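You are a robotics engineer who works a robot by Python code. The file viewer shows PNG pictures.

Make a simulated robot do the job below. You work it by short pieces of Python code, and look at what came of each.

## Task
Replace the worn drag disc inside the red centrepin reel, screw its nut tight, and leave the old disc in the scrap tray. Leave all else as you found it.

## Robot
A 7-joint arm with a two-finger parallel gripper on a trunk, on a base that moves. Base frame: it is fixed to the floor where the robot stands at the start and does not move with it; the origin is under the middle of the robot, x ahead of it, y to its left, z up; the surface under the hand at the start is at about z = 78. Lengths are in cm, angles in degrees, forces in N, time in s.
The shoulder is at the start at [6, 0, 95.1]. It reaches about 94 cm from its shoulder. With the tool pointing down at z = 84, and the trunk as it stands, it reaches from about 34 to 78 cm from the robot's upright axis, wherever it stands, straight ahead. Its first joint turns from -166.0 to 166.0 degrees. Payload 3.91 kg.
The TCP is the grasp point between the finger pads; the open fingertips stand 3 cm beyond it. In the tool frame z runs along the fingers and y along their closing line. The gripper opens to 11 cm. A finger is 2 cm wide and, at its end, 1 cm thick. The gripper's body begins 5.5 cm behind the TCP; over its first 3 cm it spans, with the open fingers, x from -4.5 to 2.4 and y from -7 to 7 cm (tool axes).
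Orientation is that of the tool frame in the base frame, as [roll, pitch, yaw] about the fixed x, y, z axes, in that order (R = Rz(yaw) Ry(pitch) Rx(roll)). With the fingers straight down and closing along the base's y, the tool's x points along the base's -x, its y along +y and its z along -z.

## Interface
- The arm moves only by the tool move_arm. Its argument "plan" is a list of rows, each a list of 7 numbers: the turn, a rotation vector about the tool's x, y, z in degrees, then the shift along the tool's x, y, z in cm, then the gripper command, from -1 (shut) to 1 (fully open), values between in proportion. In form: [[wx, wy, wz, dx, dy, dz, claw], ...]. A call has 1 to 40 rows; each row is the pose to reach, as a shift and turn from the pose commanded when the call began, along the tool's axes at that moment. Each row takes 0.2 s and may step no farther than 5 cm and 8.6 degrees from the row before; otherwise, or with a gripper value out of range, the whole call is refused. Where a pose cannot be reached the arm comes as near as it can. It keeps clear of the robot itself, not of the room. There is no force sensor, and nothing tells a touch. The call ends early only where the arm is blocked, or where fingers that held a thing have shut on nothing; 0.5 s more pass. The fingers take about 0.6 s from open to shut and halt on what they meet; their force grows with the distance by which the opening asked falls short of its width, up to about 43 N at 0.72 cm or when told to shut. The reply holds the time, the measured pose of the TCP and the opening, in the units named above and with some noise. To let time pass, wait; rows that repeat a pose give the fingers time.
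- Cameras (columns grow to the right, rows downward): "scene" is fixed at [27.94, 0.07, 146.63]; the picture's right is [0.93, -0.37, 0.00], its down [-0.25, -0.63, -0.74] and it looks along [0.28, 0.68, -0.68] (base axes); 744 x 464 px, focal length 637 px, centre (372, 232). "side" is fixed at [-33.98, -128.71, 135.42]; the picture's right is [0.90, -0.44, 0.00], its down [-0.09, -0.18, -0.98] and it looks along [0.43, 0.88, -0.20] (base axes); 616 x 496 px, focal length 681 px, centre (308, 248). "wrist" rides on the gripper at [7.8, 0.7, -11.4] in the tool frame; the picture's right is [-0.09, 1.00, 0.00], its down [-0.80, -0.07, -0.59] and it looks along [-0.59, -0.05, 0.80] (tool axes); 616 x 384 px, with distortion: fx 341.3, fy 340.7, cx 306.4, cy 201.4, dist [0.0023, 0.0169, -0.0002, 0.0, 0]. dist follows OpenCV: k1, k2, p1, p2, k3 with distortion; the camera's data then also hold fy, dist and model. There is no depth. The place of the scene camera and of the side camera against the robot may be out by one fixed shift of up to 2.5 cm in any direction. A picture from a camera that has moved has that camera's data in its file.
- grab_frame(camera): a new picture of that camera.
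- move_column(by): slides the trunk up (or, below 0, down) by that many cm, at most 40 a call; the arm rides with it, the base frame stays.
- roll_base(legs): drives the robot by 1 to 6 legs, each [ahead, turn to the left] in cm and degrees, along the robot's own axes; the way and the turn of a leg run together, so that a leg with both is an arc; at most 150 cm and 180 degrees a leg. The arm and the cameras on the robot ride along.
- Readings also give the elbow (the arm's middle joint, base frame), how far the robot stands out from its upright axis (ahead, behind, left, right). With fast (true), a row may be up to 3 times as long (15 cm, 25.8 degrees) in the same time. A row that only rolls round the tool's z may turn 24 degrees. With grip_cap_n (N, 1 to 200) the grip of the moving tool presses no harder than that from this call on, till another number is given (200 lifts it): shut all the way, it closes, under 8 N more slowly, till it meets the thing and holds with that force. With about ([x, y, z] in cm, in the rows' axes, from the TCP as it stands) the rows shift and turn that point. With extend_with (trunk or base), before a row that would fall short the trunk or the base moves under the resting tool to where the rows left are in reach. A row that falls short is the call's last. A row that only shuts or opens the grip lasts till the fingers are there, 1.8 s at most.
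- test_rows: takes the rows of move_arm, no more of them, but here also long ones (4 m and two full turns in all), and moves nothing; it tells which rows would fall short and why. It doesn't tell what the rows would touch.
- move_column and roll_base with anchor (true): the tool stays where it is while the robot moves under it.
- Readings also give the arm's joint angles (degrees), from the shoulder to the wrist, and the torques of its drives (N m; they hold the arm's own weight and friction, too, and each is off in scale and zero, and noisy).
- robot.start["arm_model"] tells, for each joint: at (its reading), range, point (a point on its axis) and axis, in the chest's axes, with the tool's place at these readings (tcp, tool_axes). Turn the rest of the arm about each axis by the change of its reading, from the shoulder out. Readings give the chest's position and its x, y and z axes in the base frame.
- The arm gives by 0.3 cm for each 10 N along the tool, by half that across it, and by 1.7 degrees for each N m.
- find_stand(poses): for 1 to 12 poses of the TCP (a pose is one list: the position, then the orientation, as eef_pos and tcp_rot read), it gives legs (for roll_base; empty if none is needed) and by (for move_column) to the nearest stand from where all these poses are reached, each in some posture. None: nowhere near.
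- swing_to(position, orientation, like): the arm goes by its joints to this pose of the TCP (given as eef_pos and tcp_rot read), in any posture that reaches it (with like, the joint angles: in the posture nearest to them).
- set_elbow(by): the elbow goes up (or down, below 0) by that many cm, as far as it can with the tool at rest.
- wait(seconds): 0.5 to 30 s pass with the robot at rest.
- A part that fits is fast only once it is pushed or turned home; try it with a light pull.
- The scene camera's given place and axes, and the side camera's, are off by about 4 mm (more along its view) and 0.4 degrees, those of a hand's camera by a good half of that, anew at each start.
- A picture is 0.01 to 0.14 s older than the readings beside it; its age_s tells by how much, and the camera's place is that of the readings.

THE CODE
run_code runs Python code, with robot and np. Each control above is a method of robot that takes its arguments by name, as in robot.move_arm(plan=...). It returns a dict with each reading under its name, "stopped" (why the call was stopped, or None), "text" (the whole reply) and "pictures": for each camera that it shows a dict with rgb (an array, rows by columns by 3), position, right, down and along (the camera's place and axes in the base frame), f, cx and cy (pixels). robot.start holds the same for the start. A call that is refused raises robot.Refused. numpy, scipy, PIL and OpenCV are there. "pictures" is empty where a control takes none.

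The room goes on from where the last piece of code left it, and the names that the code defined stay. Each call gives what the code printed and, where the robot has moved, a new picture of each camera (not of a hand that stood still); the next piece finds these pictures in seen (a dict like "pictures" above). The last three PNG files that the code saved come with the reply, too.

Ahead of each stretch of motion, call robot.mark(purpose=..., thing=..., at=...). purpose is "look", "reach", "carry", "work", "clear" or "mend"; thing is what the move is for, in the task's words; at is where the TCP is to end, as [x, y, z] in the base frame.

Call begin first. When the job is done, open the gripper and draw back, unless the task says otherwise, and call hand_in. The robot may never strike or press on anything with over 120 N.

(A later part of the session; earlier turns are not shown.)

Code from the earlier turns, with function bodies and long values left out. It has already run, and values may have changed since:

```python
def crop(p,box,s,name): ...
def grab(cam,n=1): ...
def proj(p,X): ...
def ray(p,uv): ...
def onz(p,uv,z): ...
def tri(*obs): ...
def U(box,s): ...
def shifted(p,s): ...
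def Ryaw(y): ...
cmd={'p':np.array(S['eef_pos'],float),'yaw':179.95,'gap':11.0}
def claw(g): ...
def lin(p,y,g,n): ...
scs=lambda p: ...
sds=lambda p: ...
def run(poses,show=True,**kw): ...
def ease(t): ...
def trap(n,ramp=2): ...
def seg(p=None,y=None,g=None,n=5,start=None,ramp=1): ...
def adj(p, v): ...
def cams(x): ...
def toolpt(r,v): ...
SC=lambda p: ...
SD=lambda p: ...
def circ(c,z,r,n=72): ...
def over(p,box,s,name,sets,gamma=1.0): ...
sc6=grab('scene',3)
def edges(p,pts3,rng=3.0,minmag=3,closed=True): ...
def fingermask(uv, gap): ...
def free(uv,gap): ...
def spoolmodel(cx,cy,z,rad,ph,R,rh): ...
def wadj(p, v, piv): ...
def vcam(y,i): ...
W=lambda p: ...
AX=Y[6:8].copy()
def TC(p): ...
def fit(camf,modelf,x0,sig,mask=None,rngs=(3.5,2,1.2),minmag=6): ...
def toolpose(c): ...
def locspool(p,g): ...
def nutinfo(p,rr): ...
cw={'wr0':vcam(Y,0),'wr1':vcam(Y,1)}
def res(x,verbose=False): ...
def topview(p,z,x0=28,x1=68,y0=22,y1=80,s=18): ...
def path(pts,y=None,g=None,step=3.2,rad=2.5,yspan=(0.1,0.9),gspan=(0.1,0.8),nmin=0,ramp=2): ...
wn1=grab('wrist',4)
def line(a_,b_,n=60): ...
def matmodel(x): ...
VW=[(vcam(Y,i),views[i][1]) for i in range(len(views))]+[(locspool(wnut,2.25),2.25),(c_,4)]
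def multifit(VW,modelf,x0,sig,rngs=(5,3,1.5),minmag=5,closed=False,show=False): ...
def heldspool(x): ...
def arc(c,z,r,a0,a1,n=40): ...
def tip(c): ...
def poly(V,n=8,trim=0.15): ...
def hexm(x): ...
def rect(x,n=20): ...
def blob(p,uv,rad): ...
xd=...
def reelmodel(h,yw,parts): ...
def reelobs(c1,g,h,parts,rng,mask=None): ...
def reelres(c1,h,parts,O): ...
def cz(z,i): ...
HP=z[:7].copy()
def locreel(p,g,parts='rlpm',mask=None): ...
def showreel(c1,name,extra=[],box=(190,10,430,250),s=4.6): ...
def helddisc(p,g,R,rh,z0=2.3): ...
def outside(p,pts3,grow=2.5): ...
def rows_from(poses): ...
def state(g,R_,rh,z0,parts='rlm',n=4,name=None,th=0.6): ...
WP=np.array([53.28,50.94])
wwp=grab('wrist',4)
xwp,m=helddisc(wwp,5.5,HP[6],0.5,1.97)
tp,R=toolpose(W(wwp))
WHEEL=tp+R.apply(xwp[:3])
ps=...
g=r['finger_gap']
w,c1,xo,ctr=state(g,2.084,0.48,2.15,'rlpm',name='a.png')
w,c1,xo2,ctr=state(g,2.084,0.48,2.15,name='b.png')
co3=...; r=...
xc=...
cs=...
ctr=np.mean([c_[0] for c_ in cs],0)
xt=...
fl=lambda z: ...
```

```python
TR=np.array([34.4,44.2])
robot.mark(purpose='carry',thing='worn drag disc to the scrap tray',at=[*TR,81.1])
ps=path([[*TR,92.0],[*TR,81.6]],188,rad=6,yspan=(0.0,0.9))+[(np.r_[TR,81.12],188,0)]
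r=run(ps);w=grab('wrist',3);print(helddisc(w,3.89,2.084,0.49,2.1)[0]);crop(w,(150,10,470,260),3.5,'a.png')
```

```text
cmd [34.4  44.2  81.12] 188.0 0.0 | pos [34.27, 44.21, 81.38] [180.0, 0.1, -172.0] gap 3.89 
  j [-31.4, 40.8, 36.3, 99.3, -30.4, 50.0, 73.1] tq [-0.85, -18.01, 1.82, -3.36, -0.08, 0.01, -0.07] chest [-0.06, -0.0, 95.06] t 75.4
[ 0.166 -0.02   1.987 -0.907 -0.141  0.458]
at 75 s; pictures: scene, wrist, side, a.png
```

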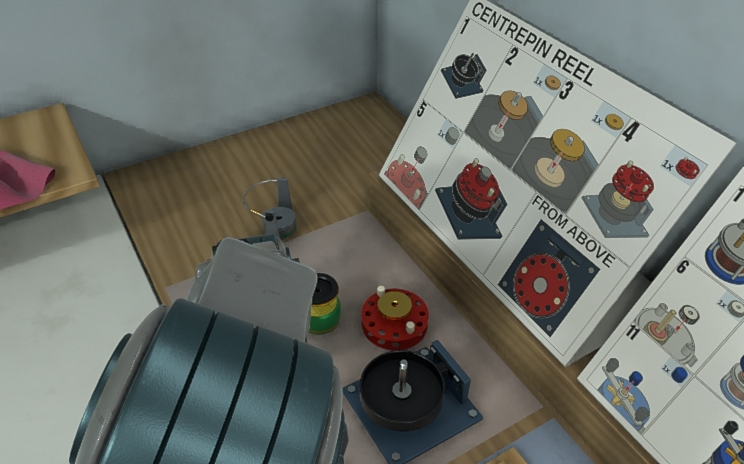

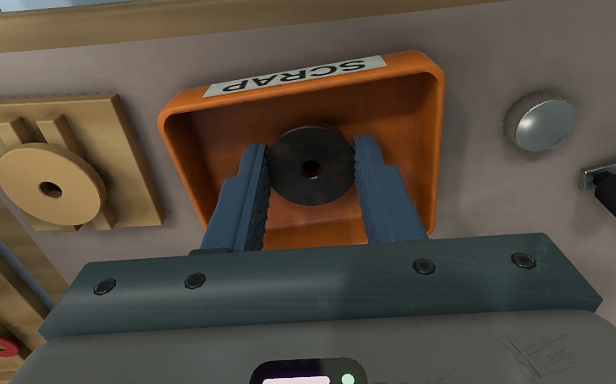

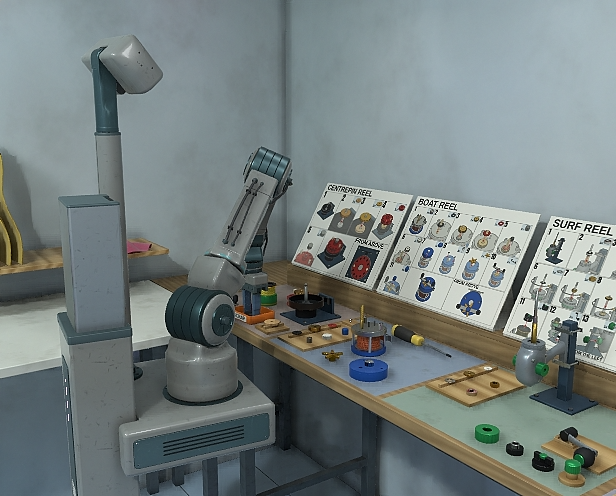

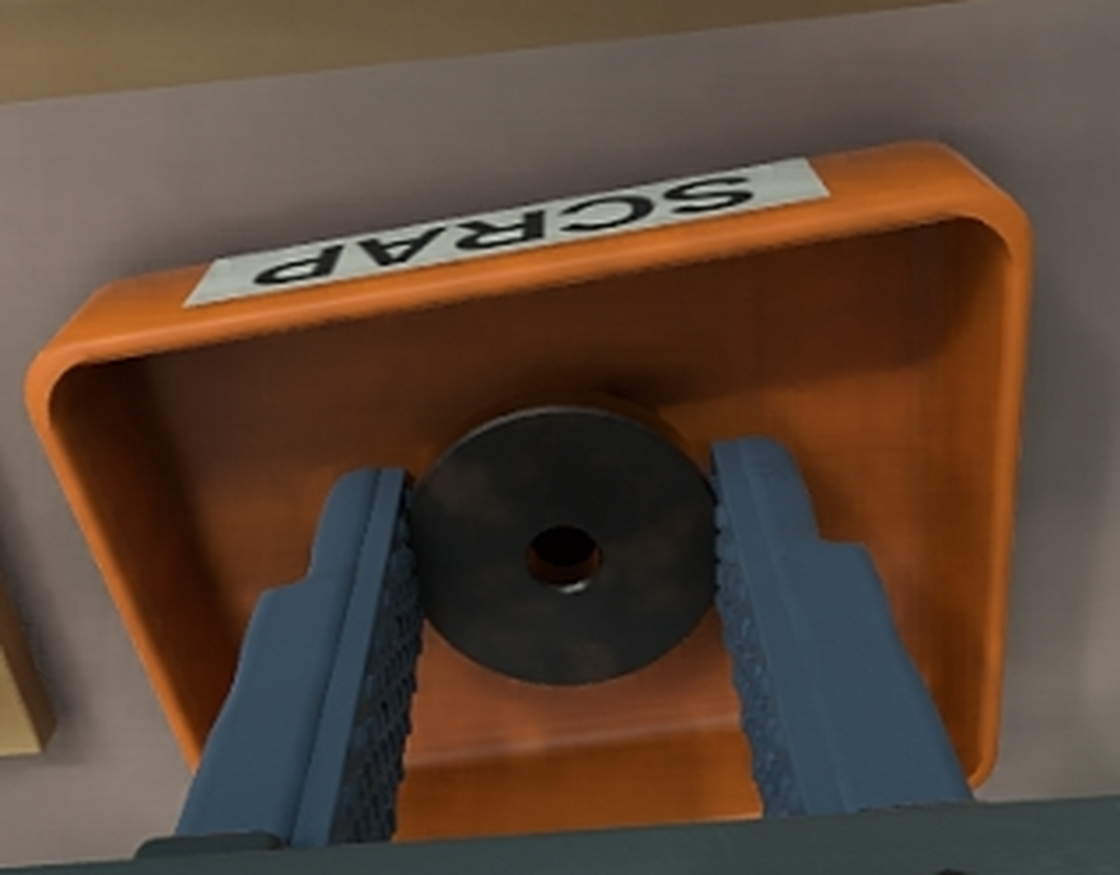

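```python
robot.mark(purpose='clear',thing='worn drag disc',at=[*TR,81.5])
r=run([(np.r_[TR,81.45],188,0),(np.r_[TR,81.45],188,5.2)]);wt=grab('wrist',4)
ct=W(wt);xn=fit(lambda x:ct,lambda x:[circ(x[:2],x[2],2.082),circ(x[:2],x[2],0.48,20)],xd[:3],[.3,.3,.05],lambda uv:free(uv,5.2));print(xn)
ND=xd[:2]+[0.07,0.0]
robot.mark(purpose='reach',thing='new drag disc',at=[*xd[:2],82.05])
ps=path([[*TR,87.0],[*ND,87.0],[*ND,83.6]],188,5.4,rad=[2.7,1.7],gspan=(0.3,0.7),step=2.8)
r=run(ps);w=grab('wrist',4);x,m=helddisc(w,5.4,2.082,0.48,3.7);print(x,toolpose(W(w))[0])
over(TC(w),(190,10,430,250),4.6,'a.png',[np.concatenate(m)],0.8);crop(wt,(150,10,470,260),3.5,'b.png')
```

```text
cmd [34.4  44.2  81.45] 188.0 5.2 | pos [34.32, 44.22, 81.37] [180.0, 0.1, -172.0] gap 5.18 
  j [-31.4, 40.6, 36.3, 99.6, -30.3, 49.9, 73.1] tq [0.37, -21.21, 2.73, -4.51, -0.05, 0.05, 0.0] chest [-0.04, 0.02, 95.04] t 76.1
[35.532 32.643 79.917]
cmd [35.63  32.579 83.6  ] 188.0 5.4 | pos [35.6, 32.51, 83.55] [179.9, 0.2, -172.0] gap 5.49 
  j [-15.9, 28.4, 39.1, 116.9, -26.1, 43.2, 63.0] tq [0.07, -17.26, 2.49, -5.38, 0.05, 0.1, -0.03] chest [-0.04, 0.05, 95.07] t 78.3
[-0.04   0.104  3.616  0.144 -0.665  0.45 ] [35.575 32.496 83.439]
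at 78 s; pictures: scene, wrist, side, a.png, b.png
```

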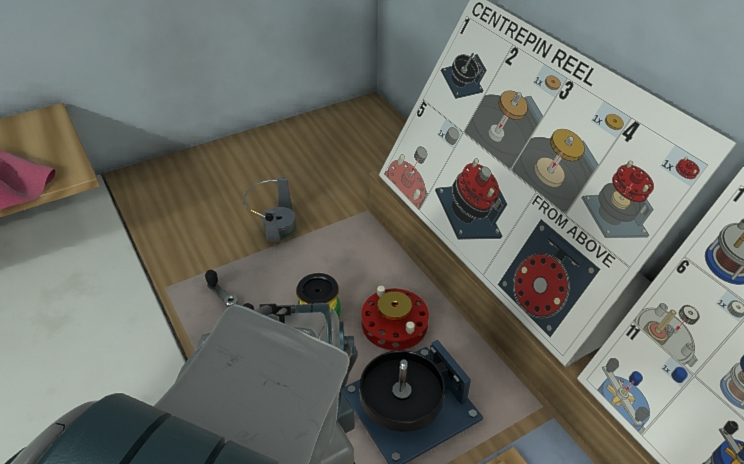

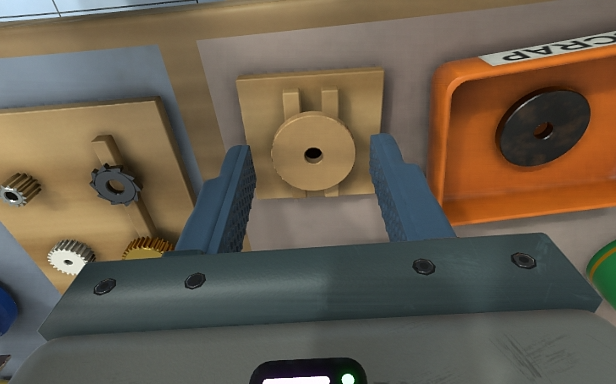

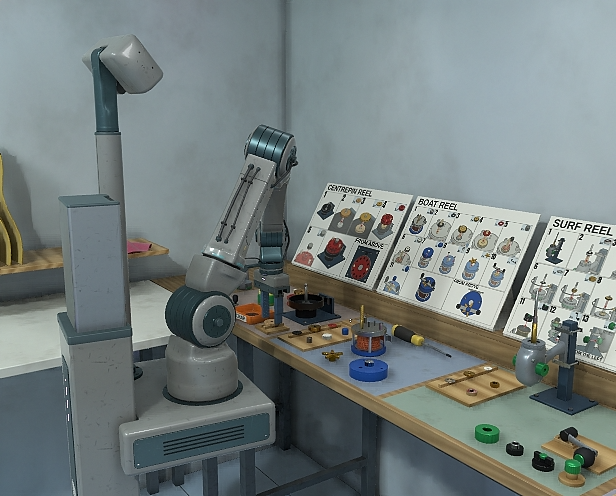

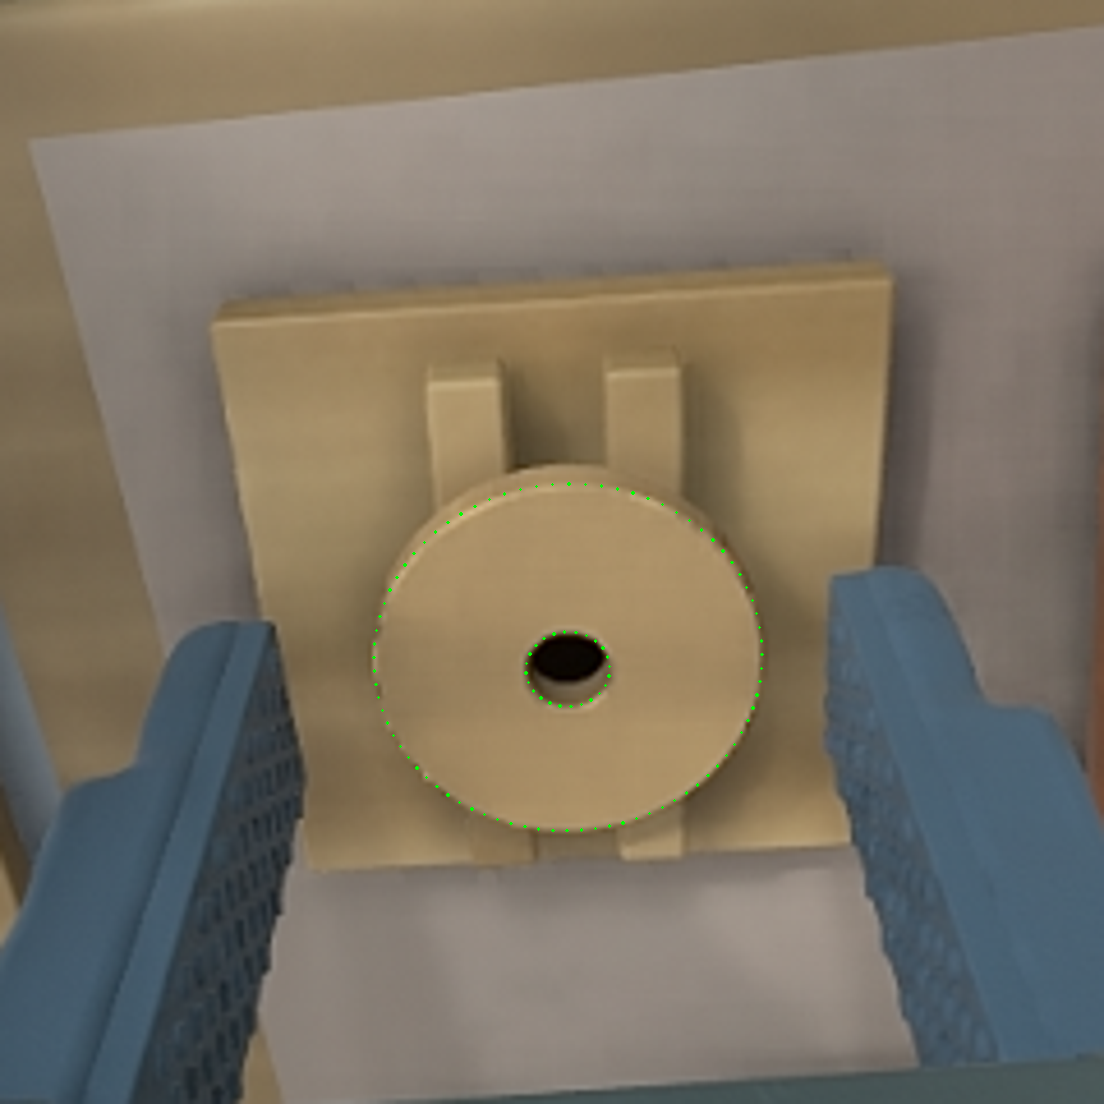

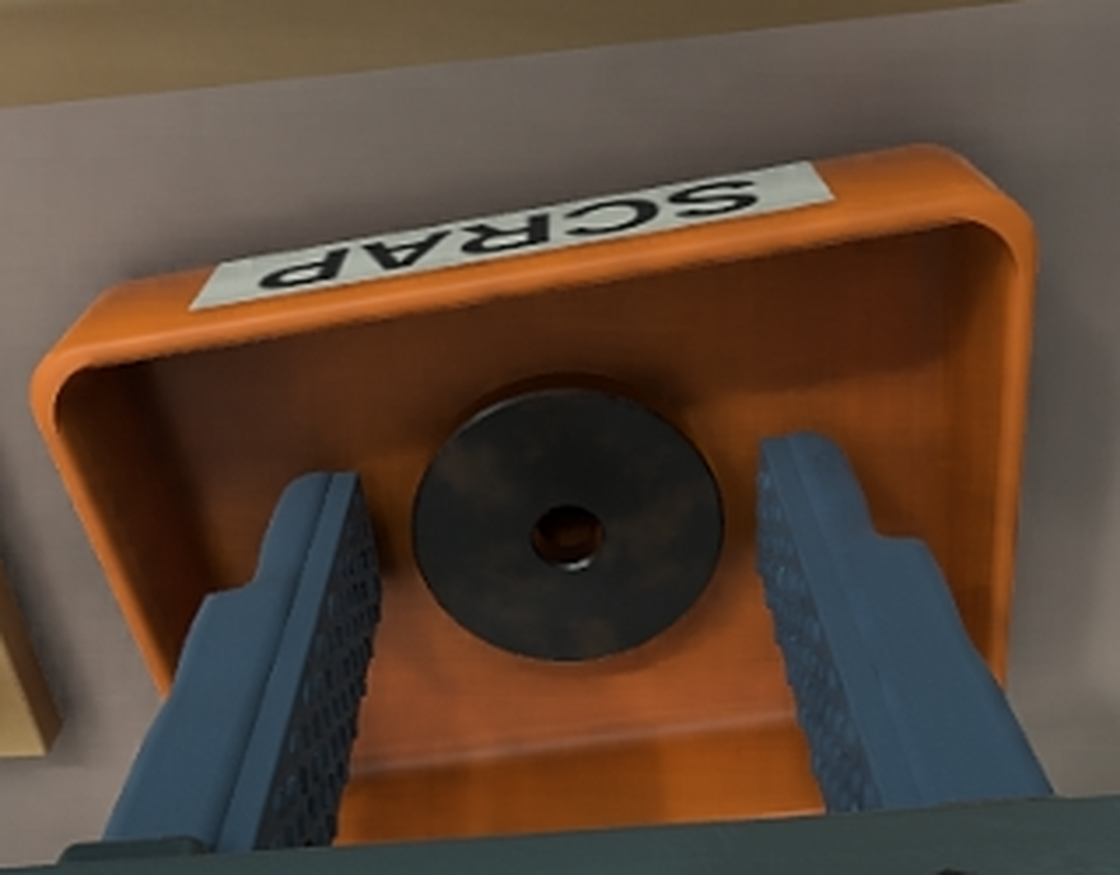

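```python
p=cmd['p']+Ryaw(188).apply([x[0],x[1],x[2]-2.15])
robot.mark(purpose='reach',thing='new drag disc',at=list(map(float,p)))
r=run(seg(p,188,4.9,3)+[(p,188,0)]);g=r['finger_gap'];w=grab('wrist',4);xh,m=helddisc(w,g,2.082,0.48,2.15);print(xh)
if 3.7<g<4.2 and abs(xh[2]-2.15)<0.2:
    robot.mark(purpose='carry',thing='new drag disc',at=[*AX,90.8])
    T=np.r_[AX+[0.07,-0.02],0]-Ryaw(98).apply([xh[0],xh[1],0])
    ps=path([[*p[:2],92.5],[*T[:2],93.5],[*T[:2],91.0]],98,rad=[5,1.3],yspan=(0.08,0.95))
    r=run(ps);w,c1,xh,ctr=state(g,2.082,0.48,2.15,name='a.png',th=0.5,n=6)
    print('collar',multifit([(c1,g)],lambda x:[arc(x[2:],x[0],x[1],-10,205,50)],[82.17,1.11,*AX],[.01,.1,.1,.1],rngs=(2,1.2)))
    sd=grab('side',5);sc=grab('scene',5)
    tp,R=toolpose(c1);dm=[circ(ctr,ctr[2],2.082),circ(AX,87.55,.33,12)]
    over(SD(sd),(275,260,345,320),14,'b.png',dm);over(SC(sc),(360,320,450,420),10,'c.png',dm,0.7)
```

```text
cmd [35.655 32.688 82.134] 188.0 0.0 | pos [35.65, 32.72, 82.09] [180.0, 0.1, -172.0] gap 4.05 
  j [-17.3, 30.2, 37.6, 116.8, -27.6, 41.7, 64.2] tq [0.05, -17.82, 2.0, -5.07, 0.0, -0.1, 0.05] chest [-0.05, 0.05, 95.07] t 80.2
[ 0.108 -0.024  1.976 -1.95  -0.153  0.45 ]
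cmd [48.543 37.978 91.   ] 98.0 0.0 | pos [48.51, 38.0, 90.93] [-179.8, 0.1, 98.0] gap 4.05 
  j [-29.0, 35.3, 19.3, 83.8, -12.3, 63.1, 132.5] tq [0.67, -23.85, 1.62, -6.34, 0.12, -0.05, 0.0] chest [-0.05, 0.05, 95.04] t 83.4
tip [48.563 37.971 87.808] held [-0.021 -0.039  2.135 -2.314 -0.49   0.457] centre [48.531 37.946 88.674] rot [-179.745    0.06    97.988]
collar [82.17   1.115 48.436 38.116]
at 83 s; pictures: scene, wrist, side, a.png, b.png, c.png
```

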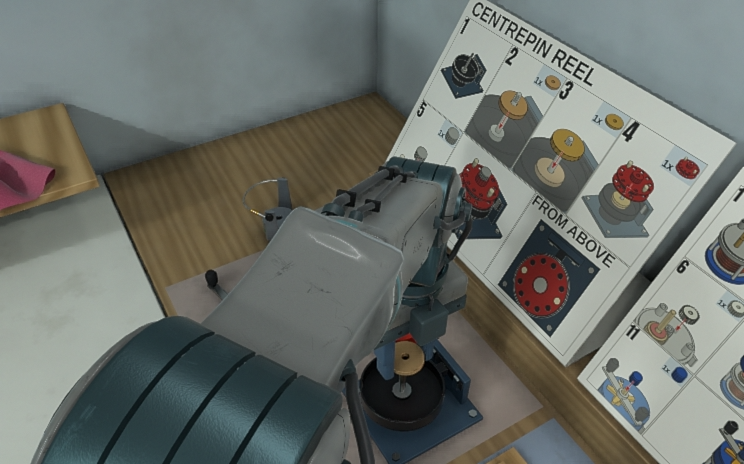

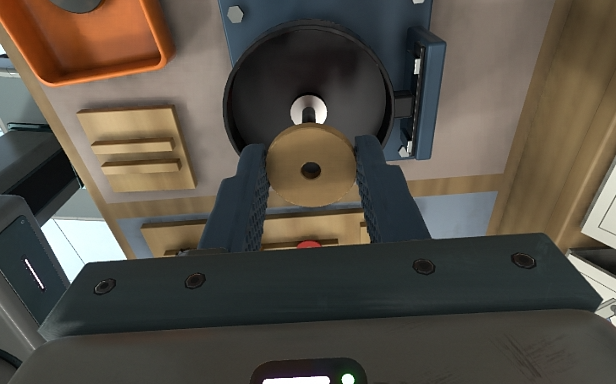

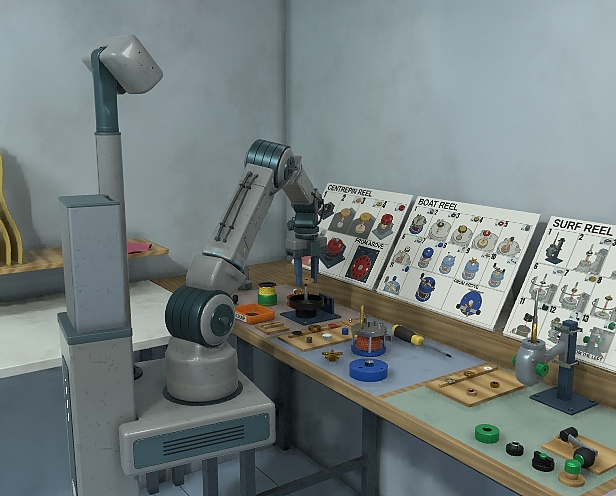

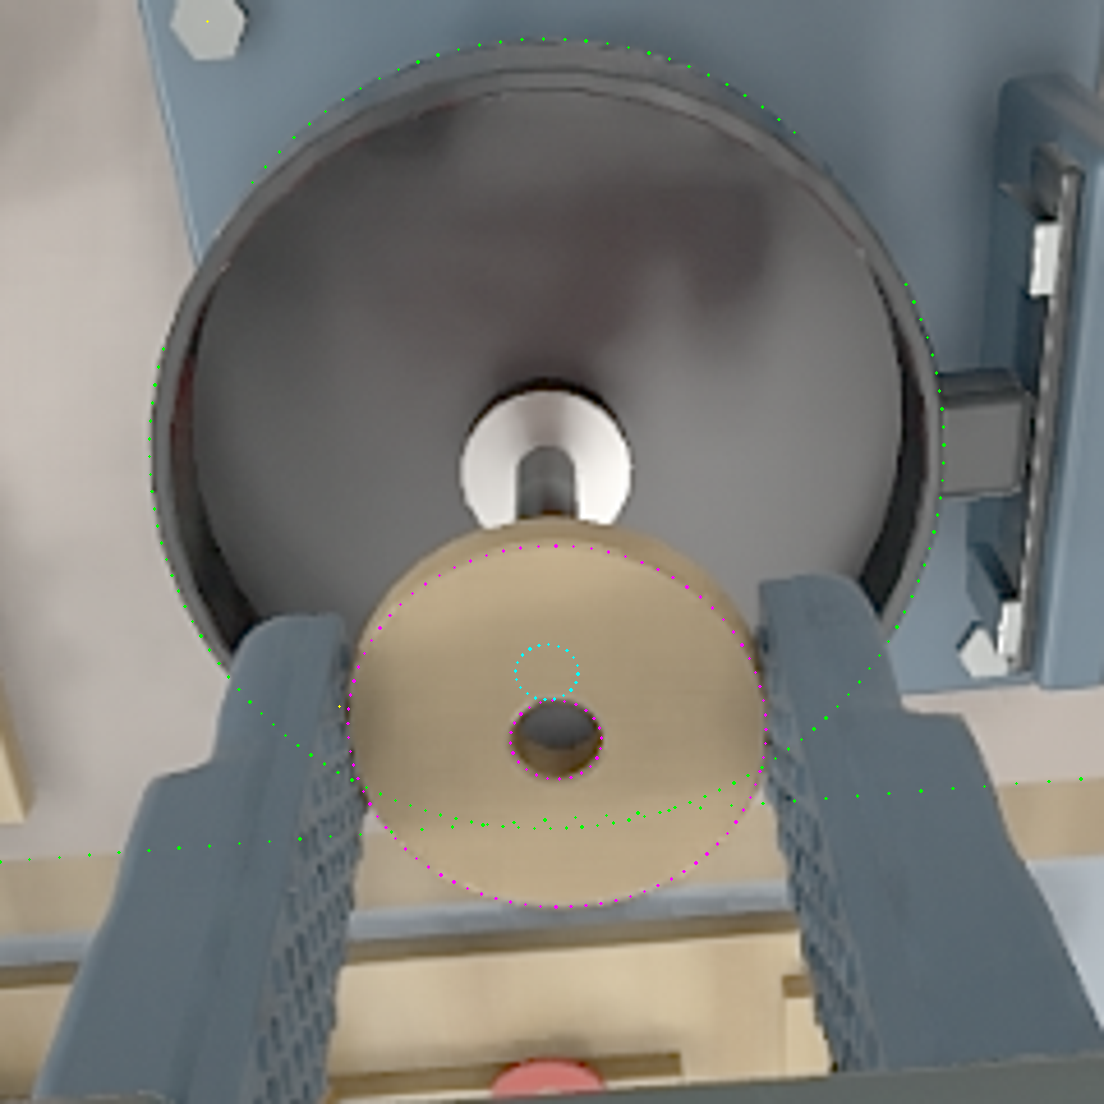

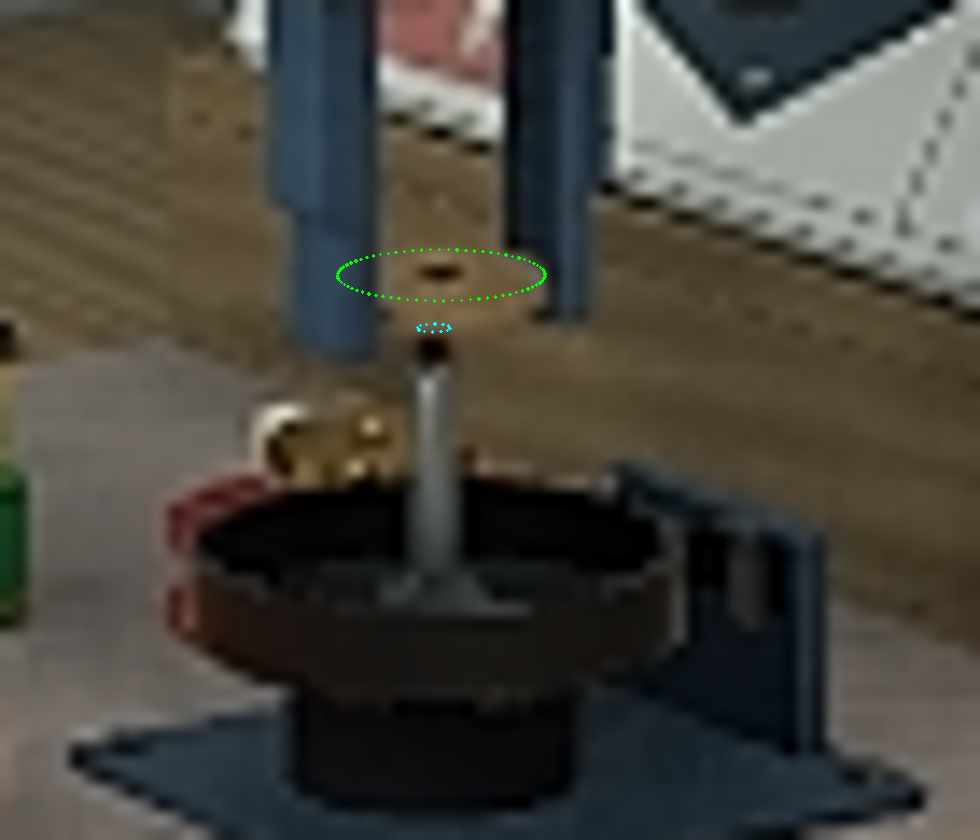

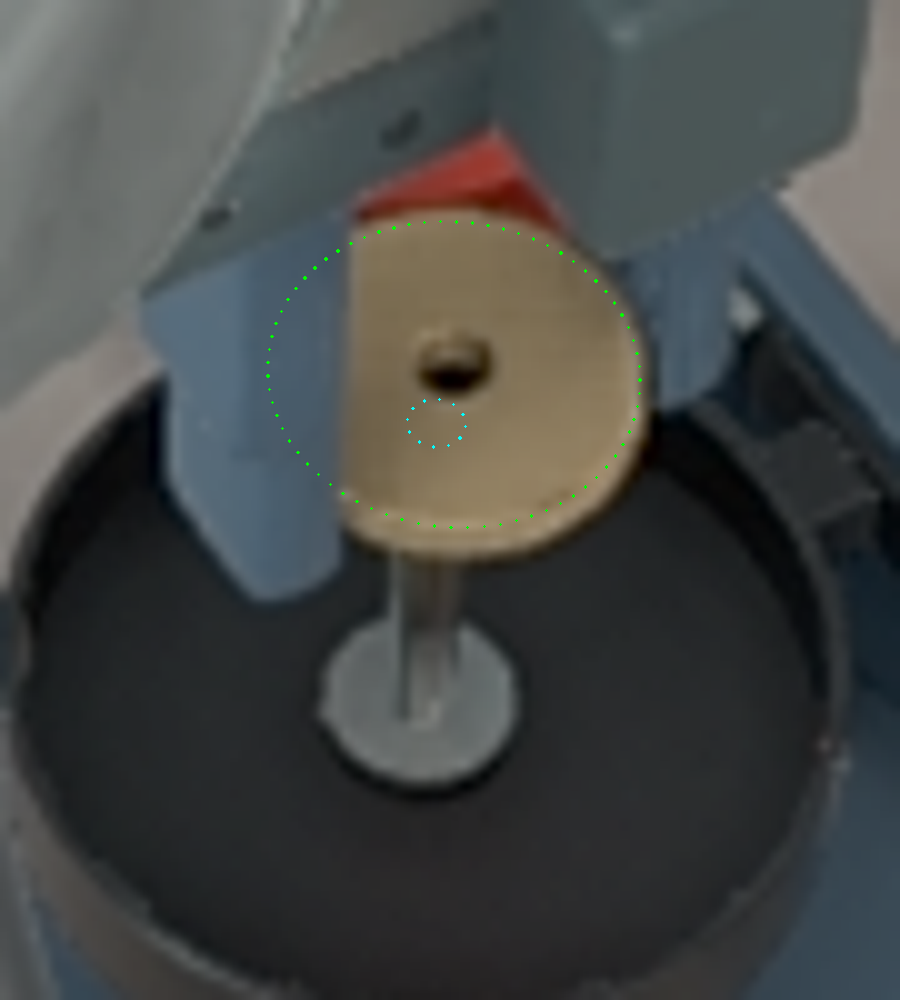

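```python
cS=SC(sc)
print('collar in scene',multifit([(cS,None)],lambda x:[arc(x[2:],x[0],x[1],100,400,50)],[82.17,1.11,*AX],[.001,.1,.1,.1],rngs=(2,1.2)))
hs=np.array([360+45.4,320+36.1]);hw=np.array([190+556.5/4.6,10+739/4.6]);hd=np.array([275+439/14,260+273/14])
P3,er=tri((c1,hw),(cS,hs));print(P3,er,R.inv().apply(P3-tp))
xx=multifit([(c1,g)],lambda x:[arc(x[:2],x[2],x[3],98+120,98+240,30),arc(x[:2],x[2]-0.5,x[3],98-25,98+25,14),arc(x[:2],x[2],x[4],0,345,24)],[*P3,2.1,0.46],[.3,.3,.02,.1,.1],rngs=(1.5,1.0));print(xx)
xx=multifit([(cS,None)],lambda x:[arc(x[:2],x[2],x[3],-10,100,30),arc(x[:2],x[2]-0.5,x[3],215,330,30)],[*P3,2.1],[.3,.3,.001,.1],rngs=(1.5,1.0));print(xx)
over(cS,(385,335,430,380),22,'c.png',[circ(P3,P3[2],2.1),circ(P3,P3[2],.47,20),circ(P3,P3[2]-.5,2.1)],0.8)
over(c1,(255,110,365,215),10,'a.png',[circ(P3,P3[2],2.1),circ(P3,P3[2],.47,20),circ(P3,P3[2]-.5,2.1),circ(P3,P3[2]-.5,.47,20)],0.8)
```

```text
collar in scene [82.17   1.139 48.418 38.044]
[48.544 38.013 88.764] [array([0.3, 0.1]), array([-0.1,  0.1])] [ 0.043 -0.018  2.045]
[48.54  38.027 88.764  2.104  0.447]
[48.509 37.957 88.764  2.161]
at 83 s; pictures: c.png, a.png
```

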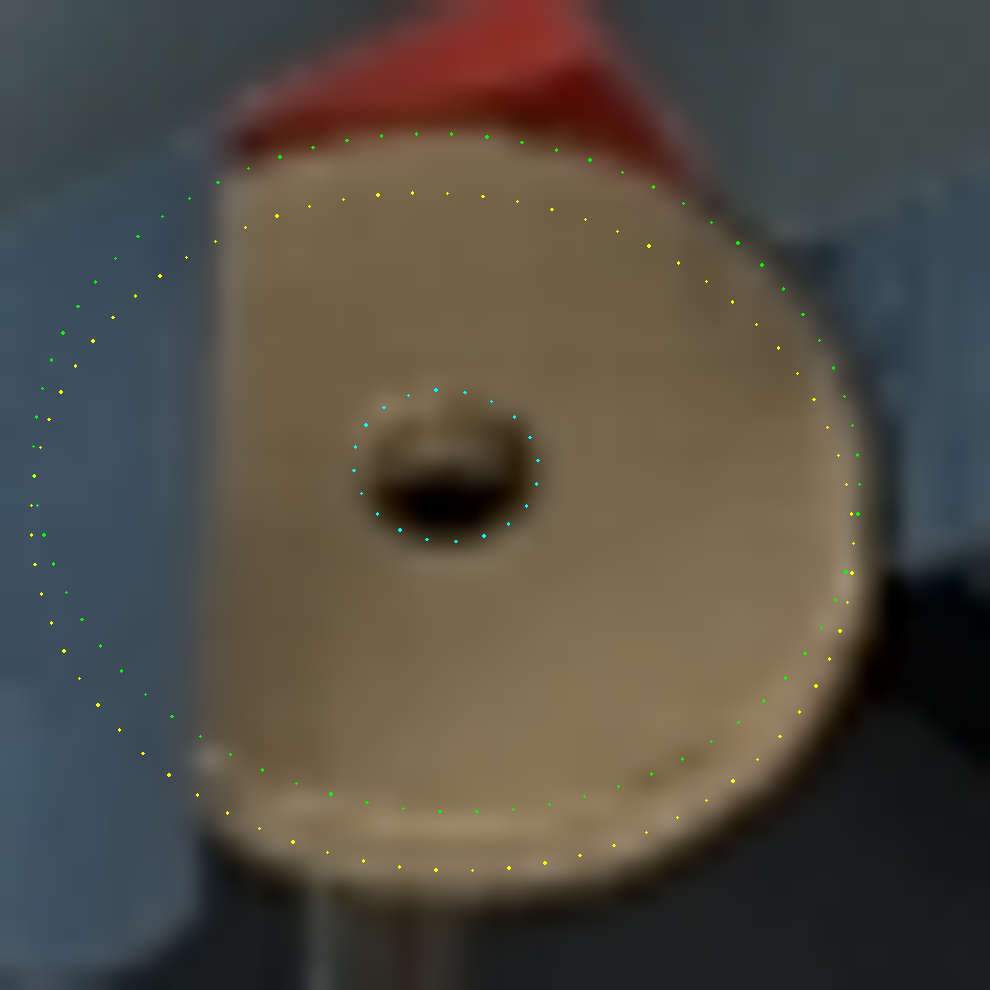

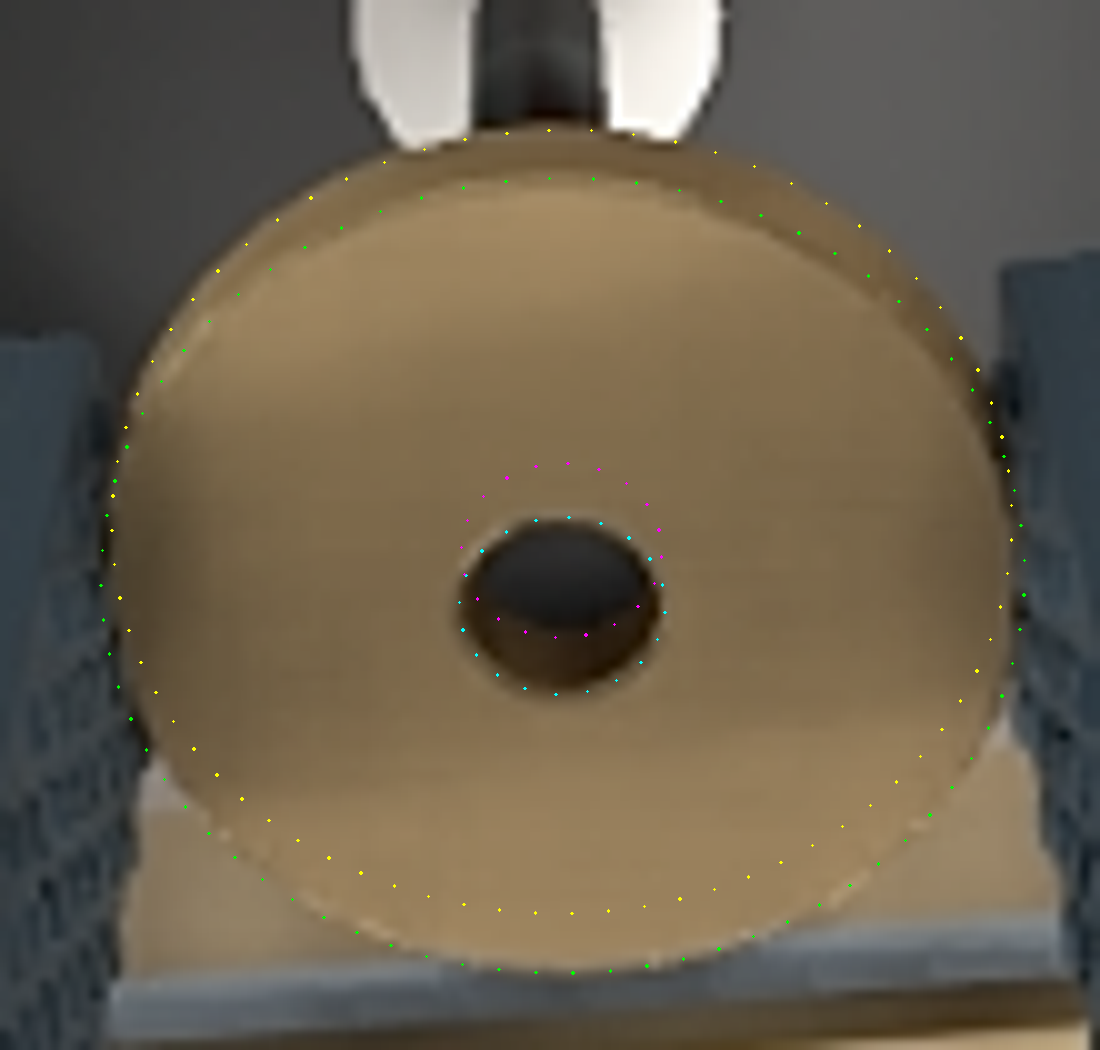

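```python
HOLE=np.array([0.05,-0.018,2.045])
def st2(g,name='a.png',R_=2.1,rh=0.46,th=0.6,n=4):
    w=grab('wrist',n);m0=circ(HOLE,HOLE[2],R_)
    c1=locreel(w,g,'rlm',outside(w,np.r_[m0,m0+[0,0,th]]));tp,R=toolpose(c1);ctr=tp+R.apply(HOLE)
    print('hole',ctr,'off',ctr[:2]-AX,'rot',R.as_euler('xyz',degrees=True))
    over(c1,(250,105,370,250),8,name,[circ(ctr,ctr[2],R_),circ(ctr,ctr[2],rh,20),circ(ctr,ctr[2]-th,R_),circ(AX,HP[3],HP[4],20)],0.7)
    return w,c1,ctr
robot.mark(purpose='carry',thing='new drag disc',at=[*AX,84.8])
r=run(seg(cmd['p']+[-0.09,0.085,-0.45],n=2));w,c1,ctr=st2(g)
```

```text
cmd [48.453 38.063 90.55 ] 98.0 0.0 | pos [48.4, 38.11, 90.55] [-179.8, 0.1, 98.1] gap 4.05 
  j [-29.2, 35.4, 19.2, 84.3, -12.3, 62.5, 132.8] tq [0.08, -23.02, 1.49, -6.24, -0.05, -0.09, 0.0] chest [-0.05, 0.06, 95.04] t 84.1
hole [48.339 38.129 88.41 ] off [-0.095  0.028] rot [-179.715    0.049   98.038]
at 84 s; pictures: scene, wrist, side, a.png
```

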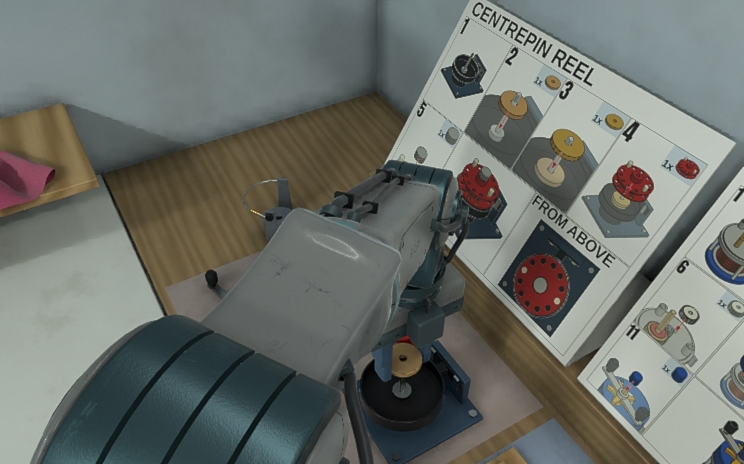

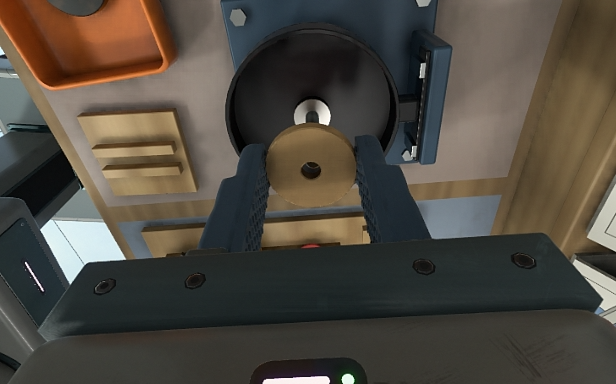

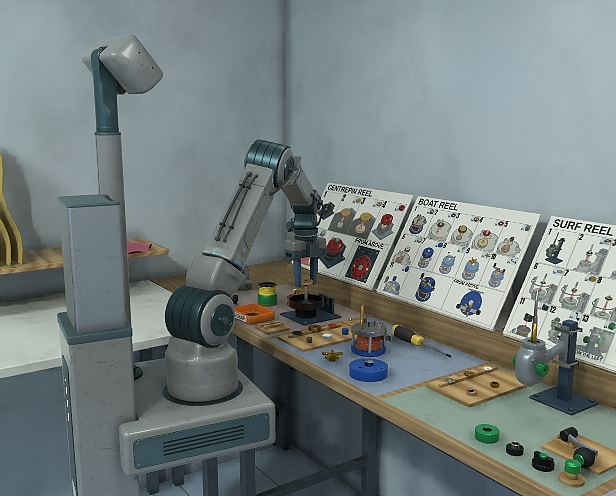

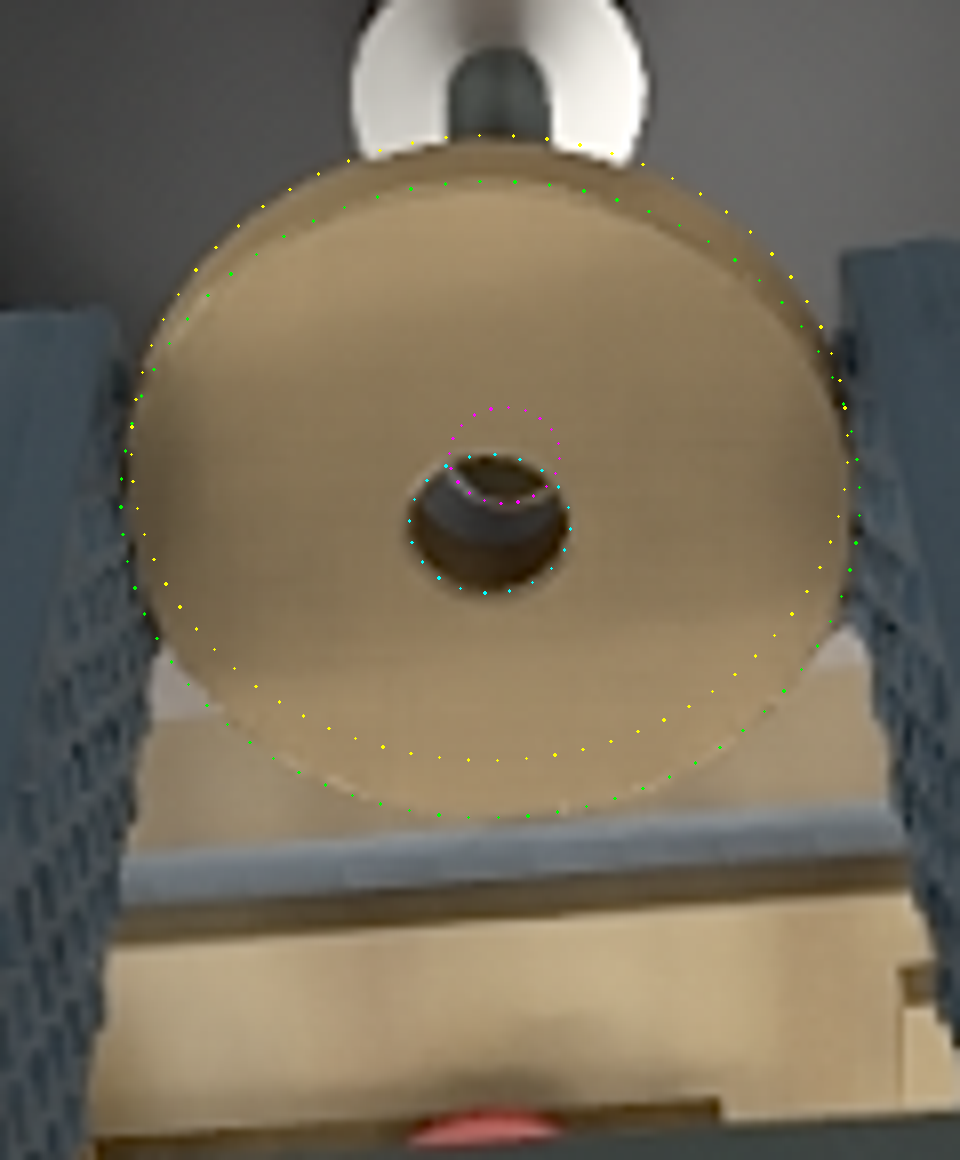

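```python
r=run(seg(cmd['p']+[0.05,-0.015,-0.17],n=1));w,c1,ctr=st2(g)
if np.linalg.norm(ctr[:2]-AX)<0.075:
    r=run(seg(cmd['p']+[0,0,-0.55],n=2));w,c1,ctr=st2(g,'b.png')
```

```text
cmd [48.503 38.048 90.38 ] 98.0 0.0 | pos [48.41, 38.11, 90.38] [-179.8, 0.1, 98.1] gap 4.05 
  j [-29.2, 35.6, 19.2, 84.2, -12.4, 62.5, 132.7] tq [0.39, -23.42, 1.35, -6.73, 0.01, -0.02, 0.03] chest [-0.03, 0.05, 95.04] t 84.6
hole [48.42  38.106 88.235] off [-0.014  0.006] rot [-179.743    0.097   98.069]
cmd [48.503 38.048 89.83 ] 98.0 0.0 | pos [48.49, 38.16, 89.93] [-179.9, 0.0, 98.1] gap 4.05 
  j [-29.3, 35.8, 19.0, 84.8, -12.5, 61.5, 132.9] tq [-0.39, -23.37, 1.23, -6.16, -0.03, -0.03, 0.03] chest [-0.05, 0.05, 95.04] t 85.3
hole [48.364 38.114 87.703] off [-0.07   0.013] rot [-179.885    0.073   98.013]
at 85 s; pictures: scene, wrist, side, a.png, b.png
```

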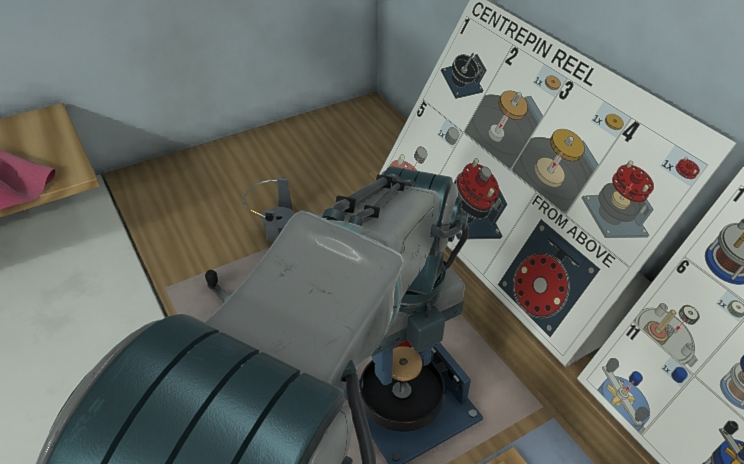

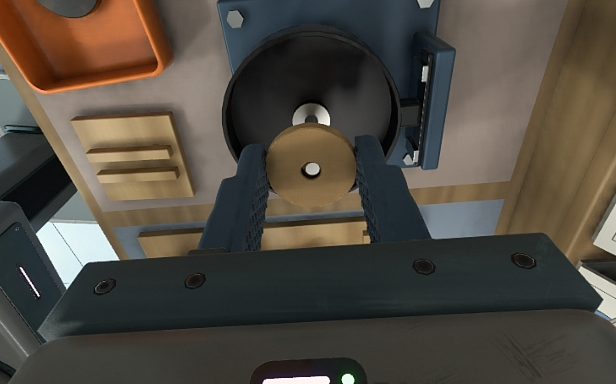

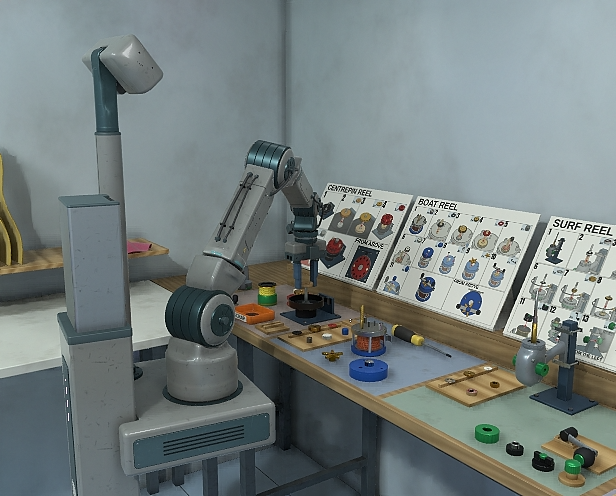

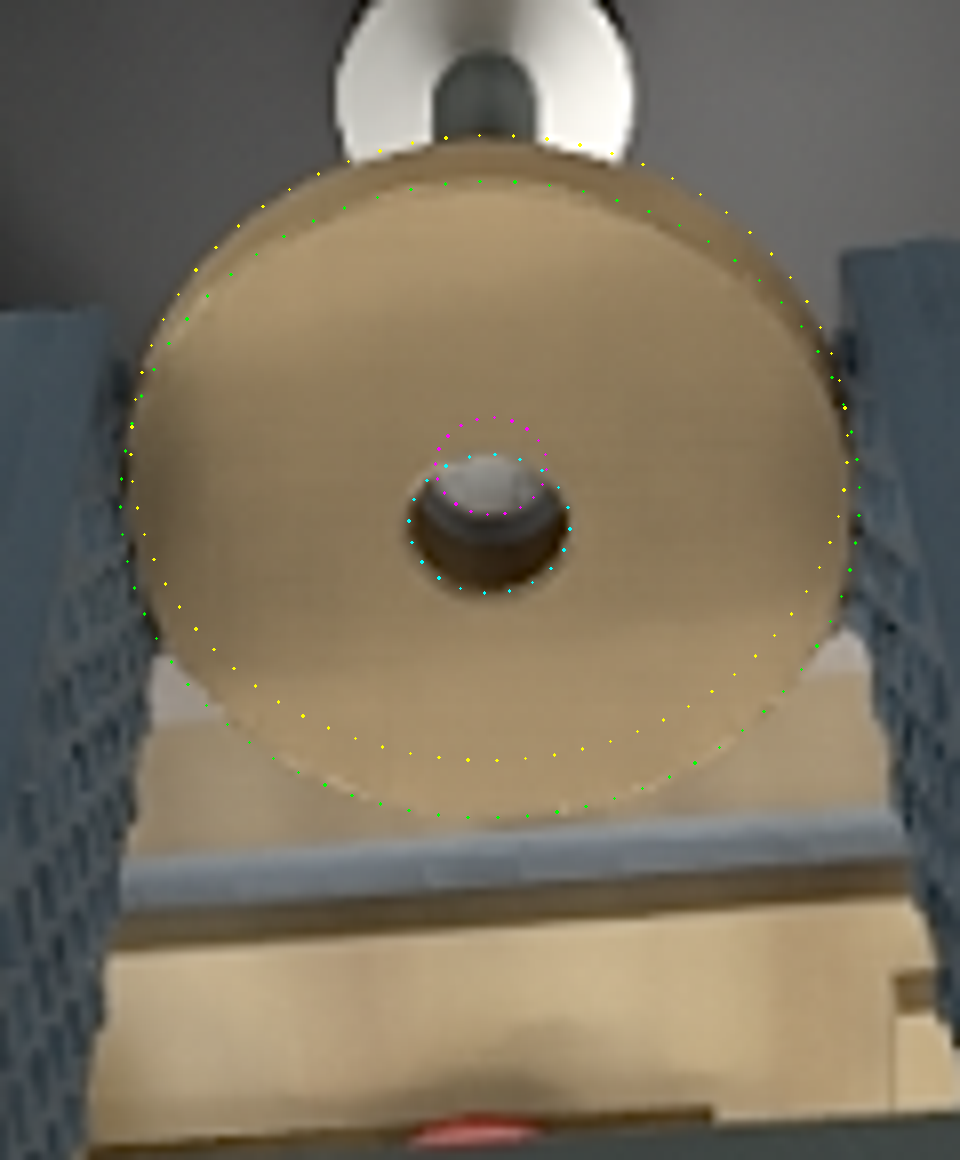

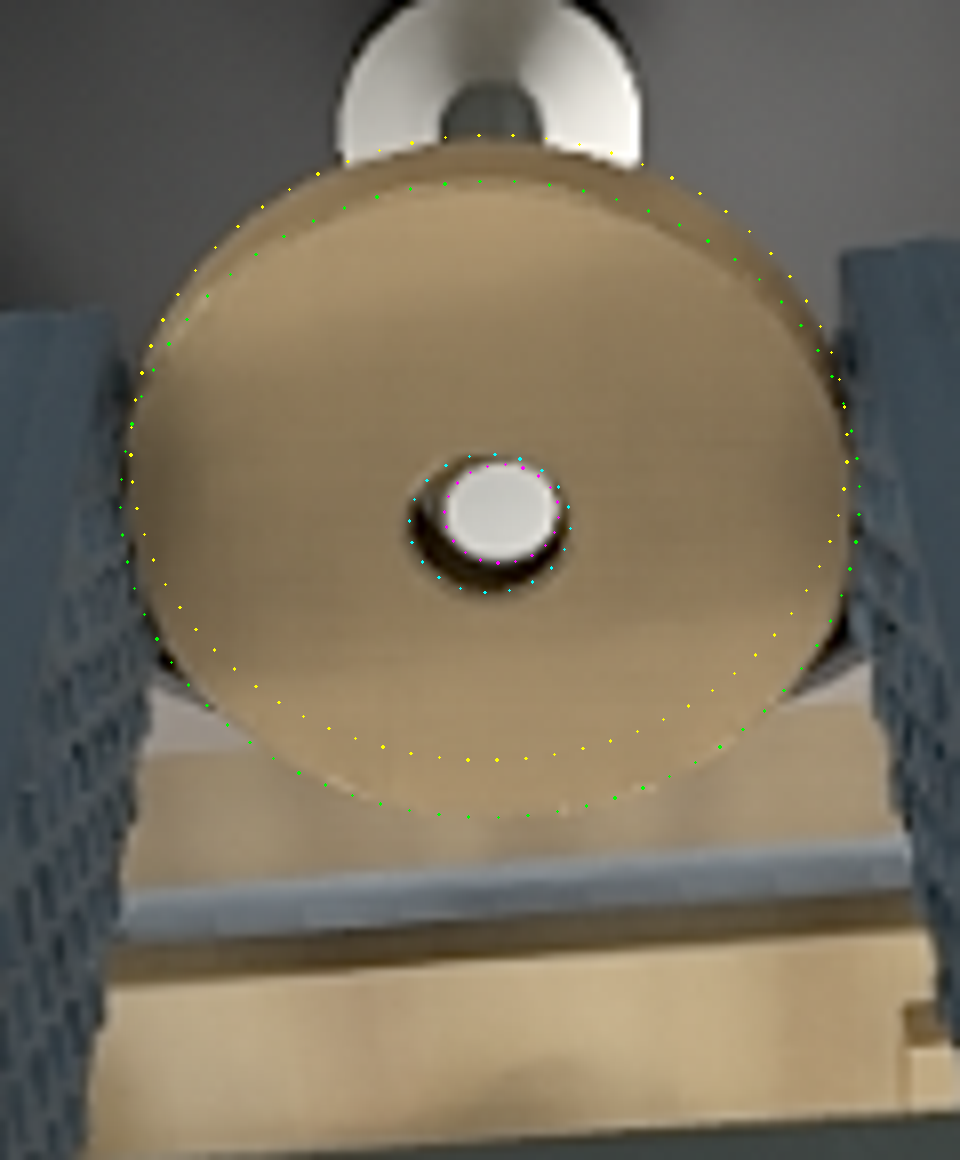

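```python
r=run(seg([48.53,38.05,87.3],n=7));w,c1,ctr=st2(g)
if not r['stopped'] and abs(ctr[2]-85.17)<0.15:
    off=np.clip(AX-ctr[:2],-.08,.08)*0.4
    r=run(seg(np.r_[cmd['p'][:2]+off,84.72],n=8,ramp=2));w,c1,ctr=st2(g,'b.png')
```

```text
cmd [48.53 38.05 87.3 ] 98.0 0.0 | pos [48.43, 38.08, 87.16] [-179.9, 0.0, 98.1] gap 4.05 
  j [-29.6, 37.6, 18.3, 86.2, -12.9, 58.4, 133.2] tq [-0.12, -23.63, 1.49, -6.37, 0.03, -0.09, -0.03] chest [-0.04, 0.05, 95.04] t 87.0
hole [48.473 38.124 85.13 ] off [0.039 0.024] rot [-179.887    0.009   98.066]
cmd [48.514 38.041 84.72 ] 98.0 0.0 | pos [48.4, 38.03, 84.91] [-179.9, 0.0, 98.1] gap 4.05 
  j [-29.1, 39.4, 19.0, 87.6, -14.4, 55.4, 134.2] tq [-0.7, -20.12, 1.67, -5.2, -0.1, -0.1, -0.03] chest [-0.07, 0.03, 95.08] t 88.8
hole [48.441 38.082 82.773] off [ 0.007 -0.019] rot [-179.931   -0.06    98.081]
at 89 s; pictures: scene, wrist, side, a.png, b.png
```

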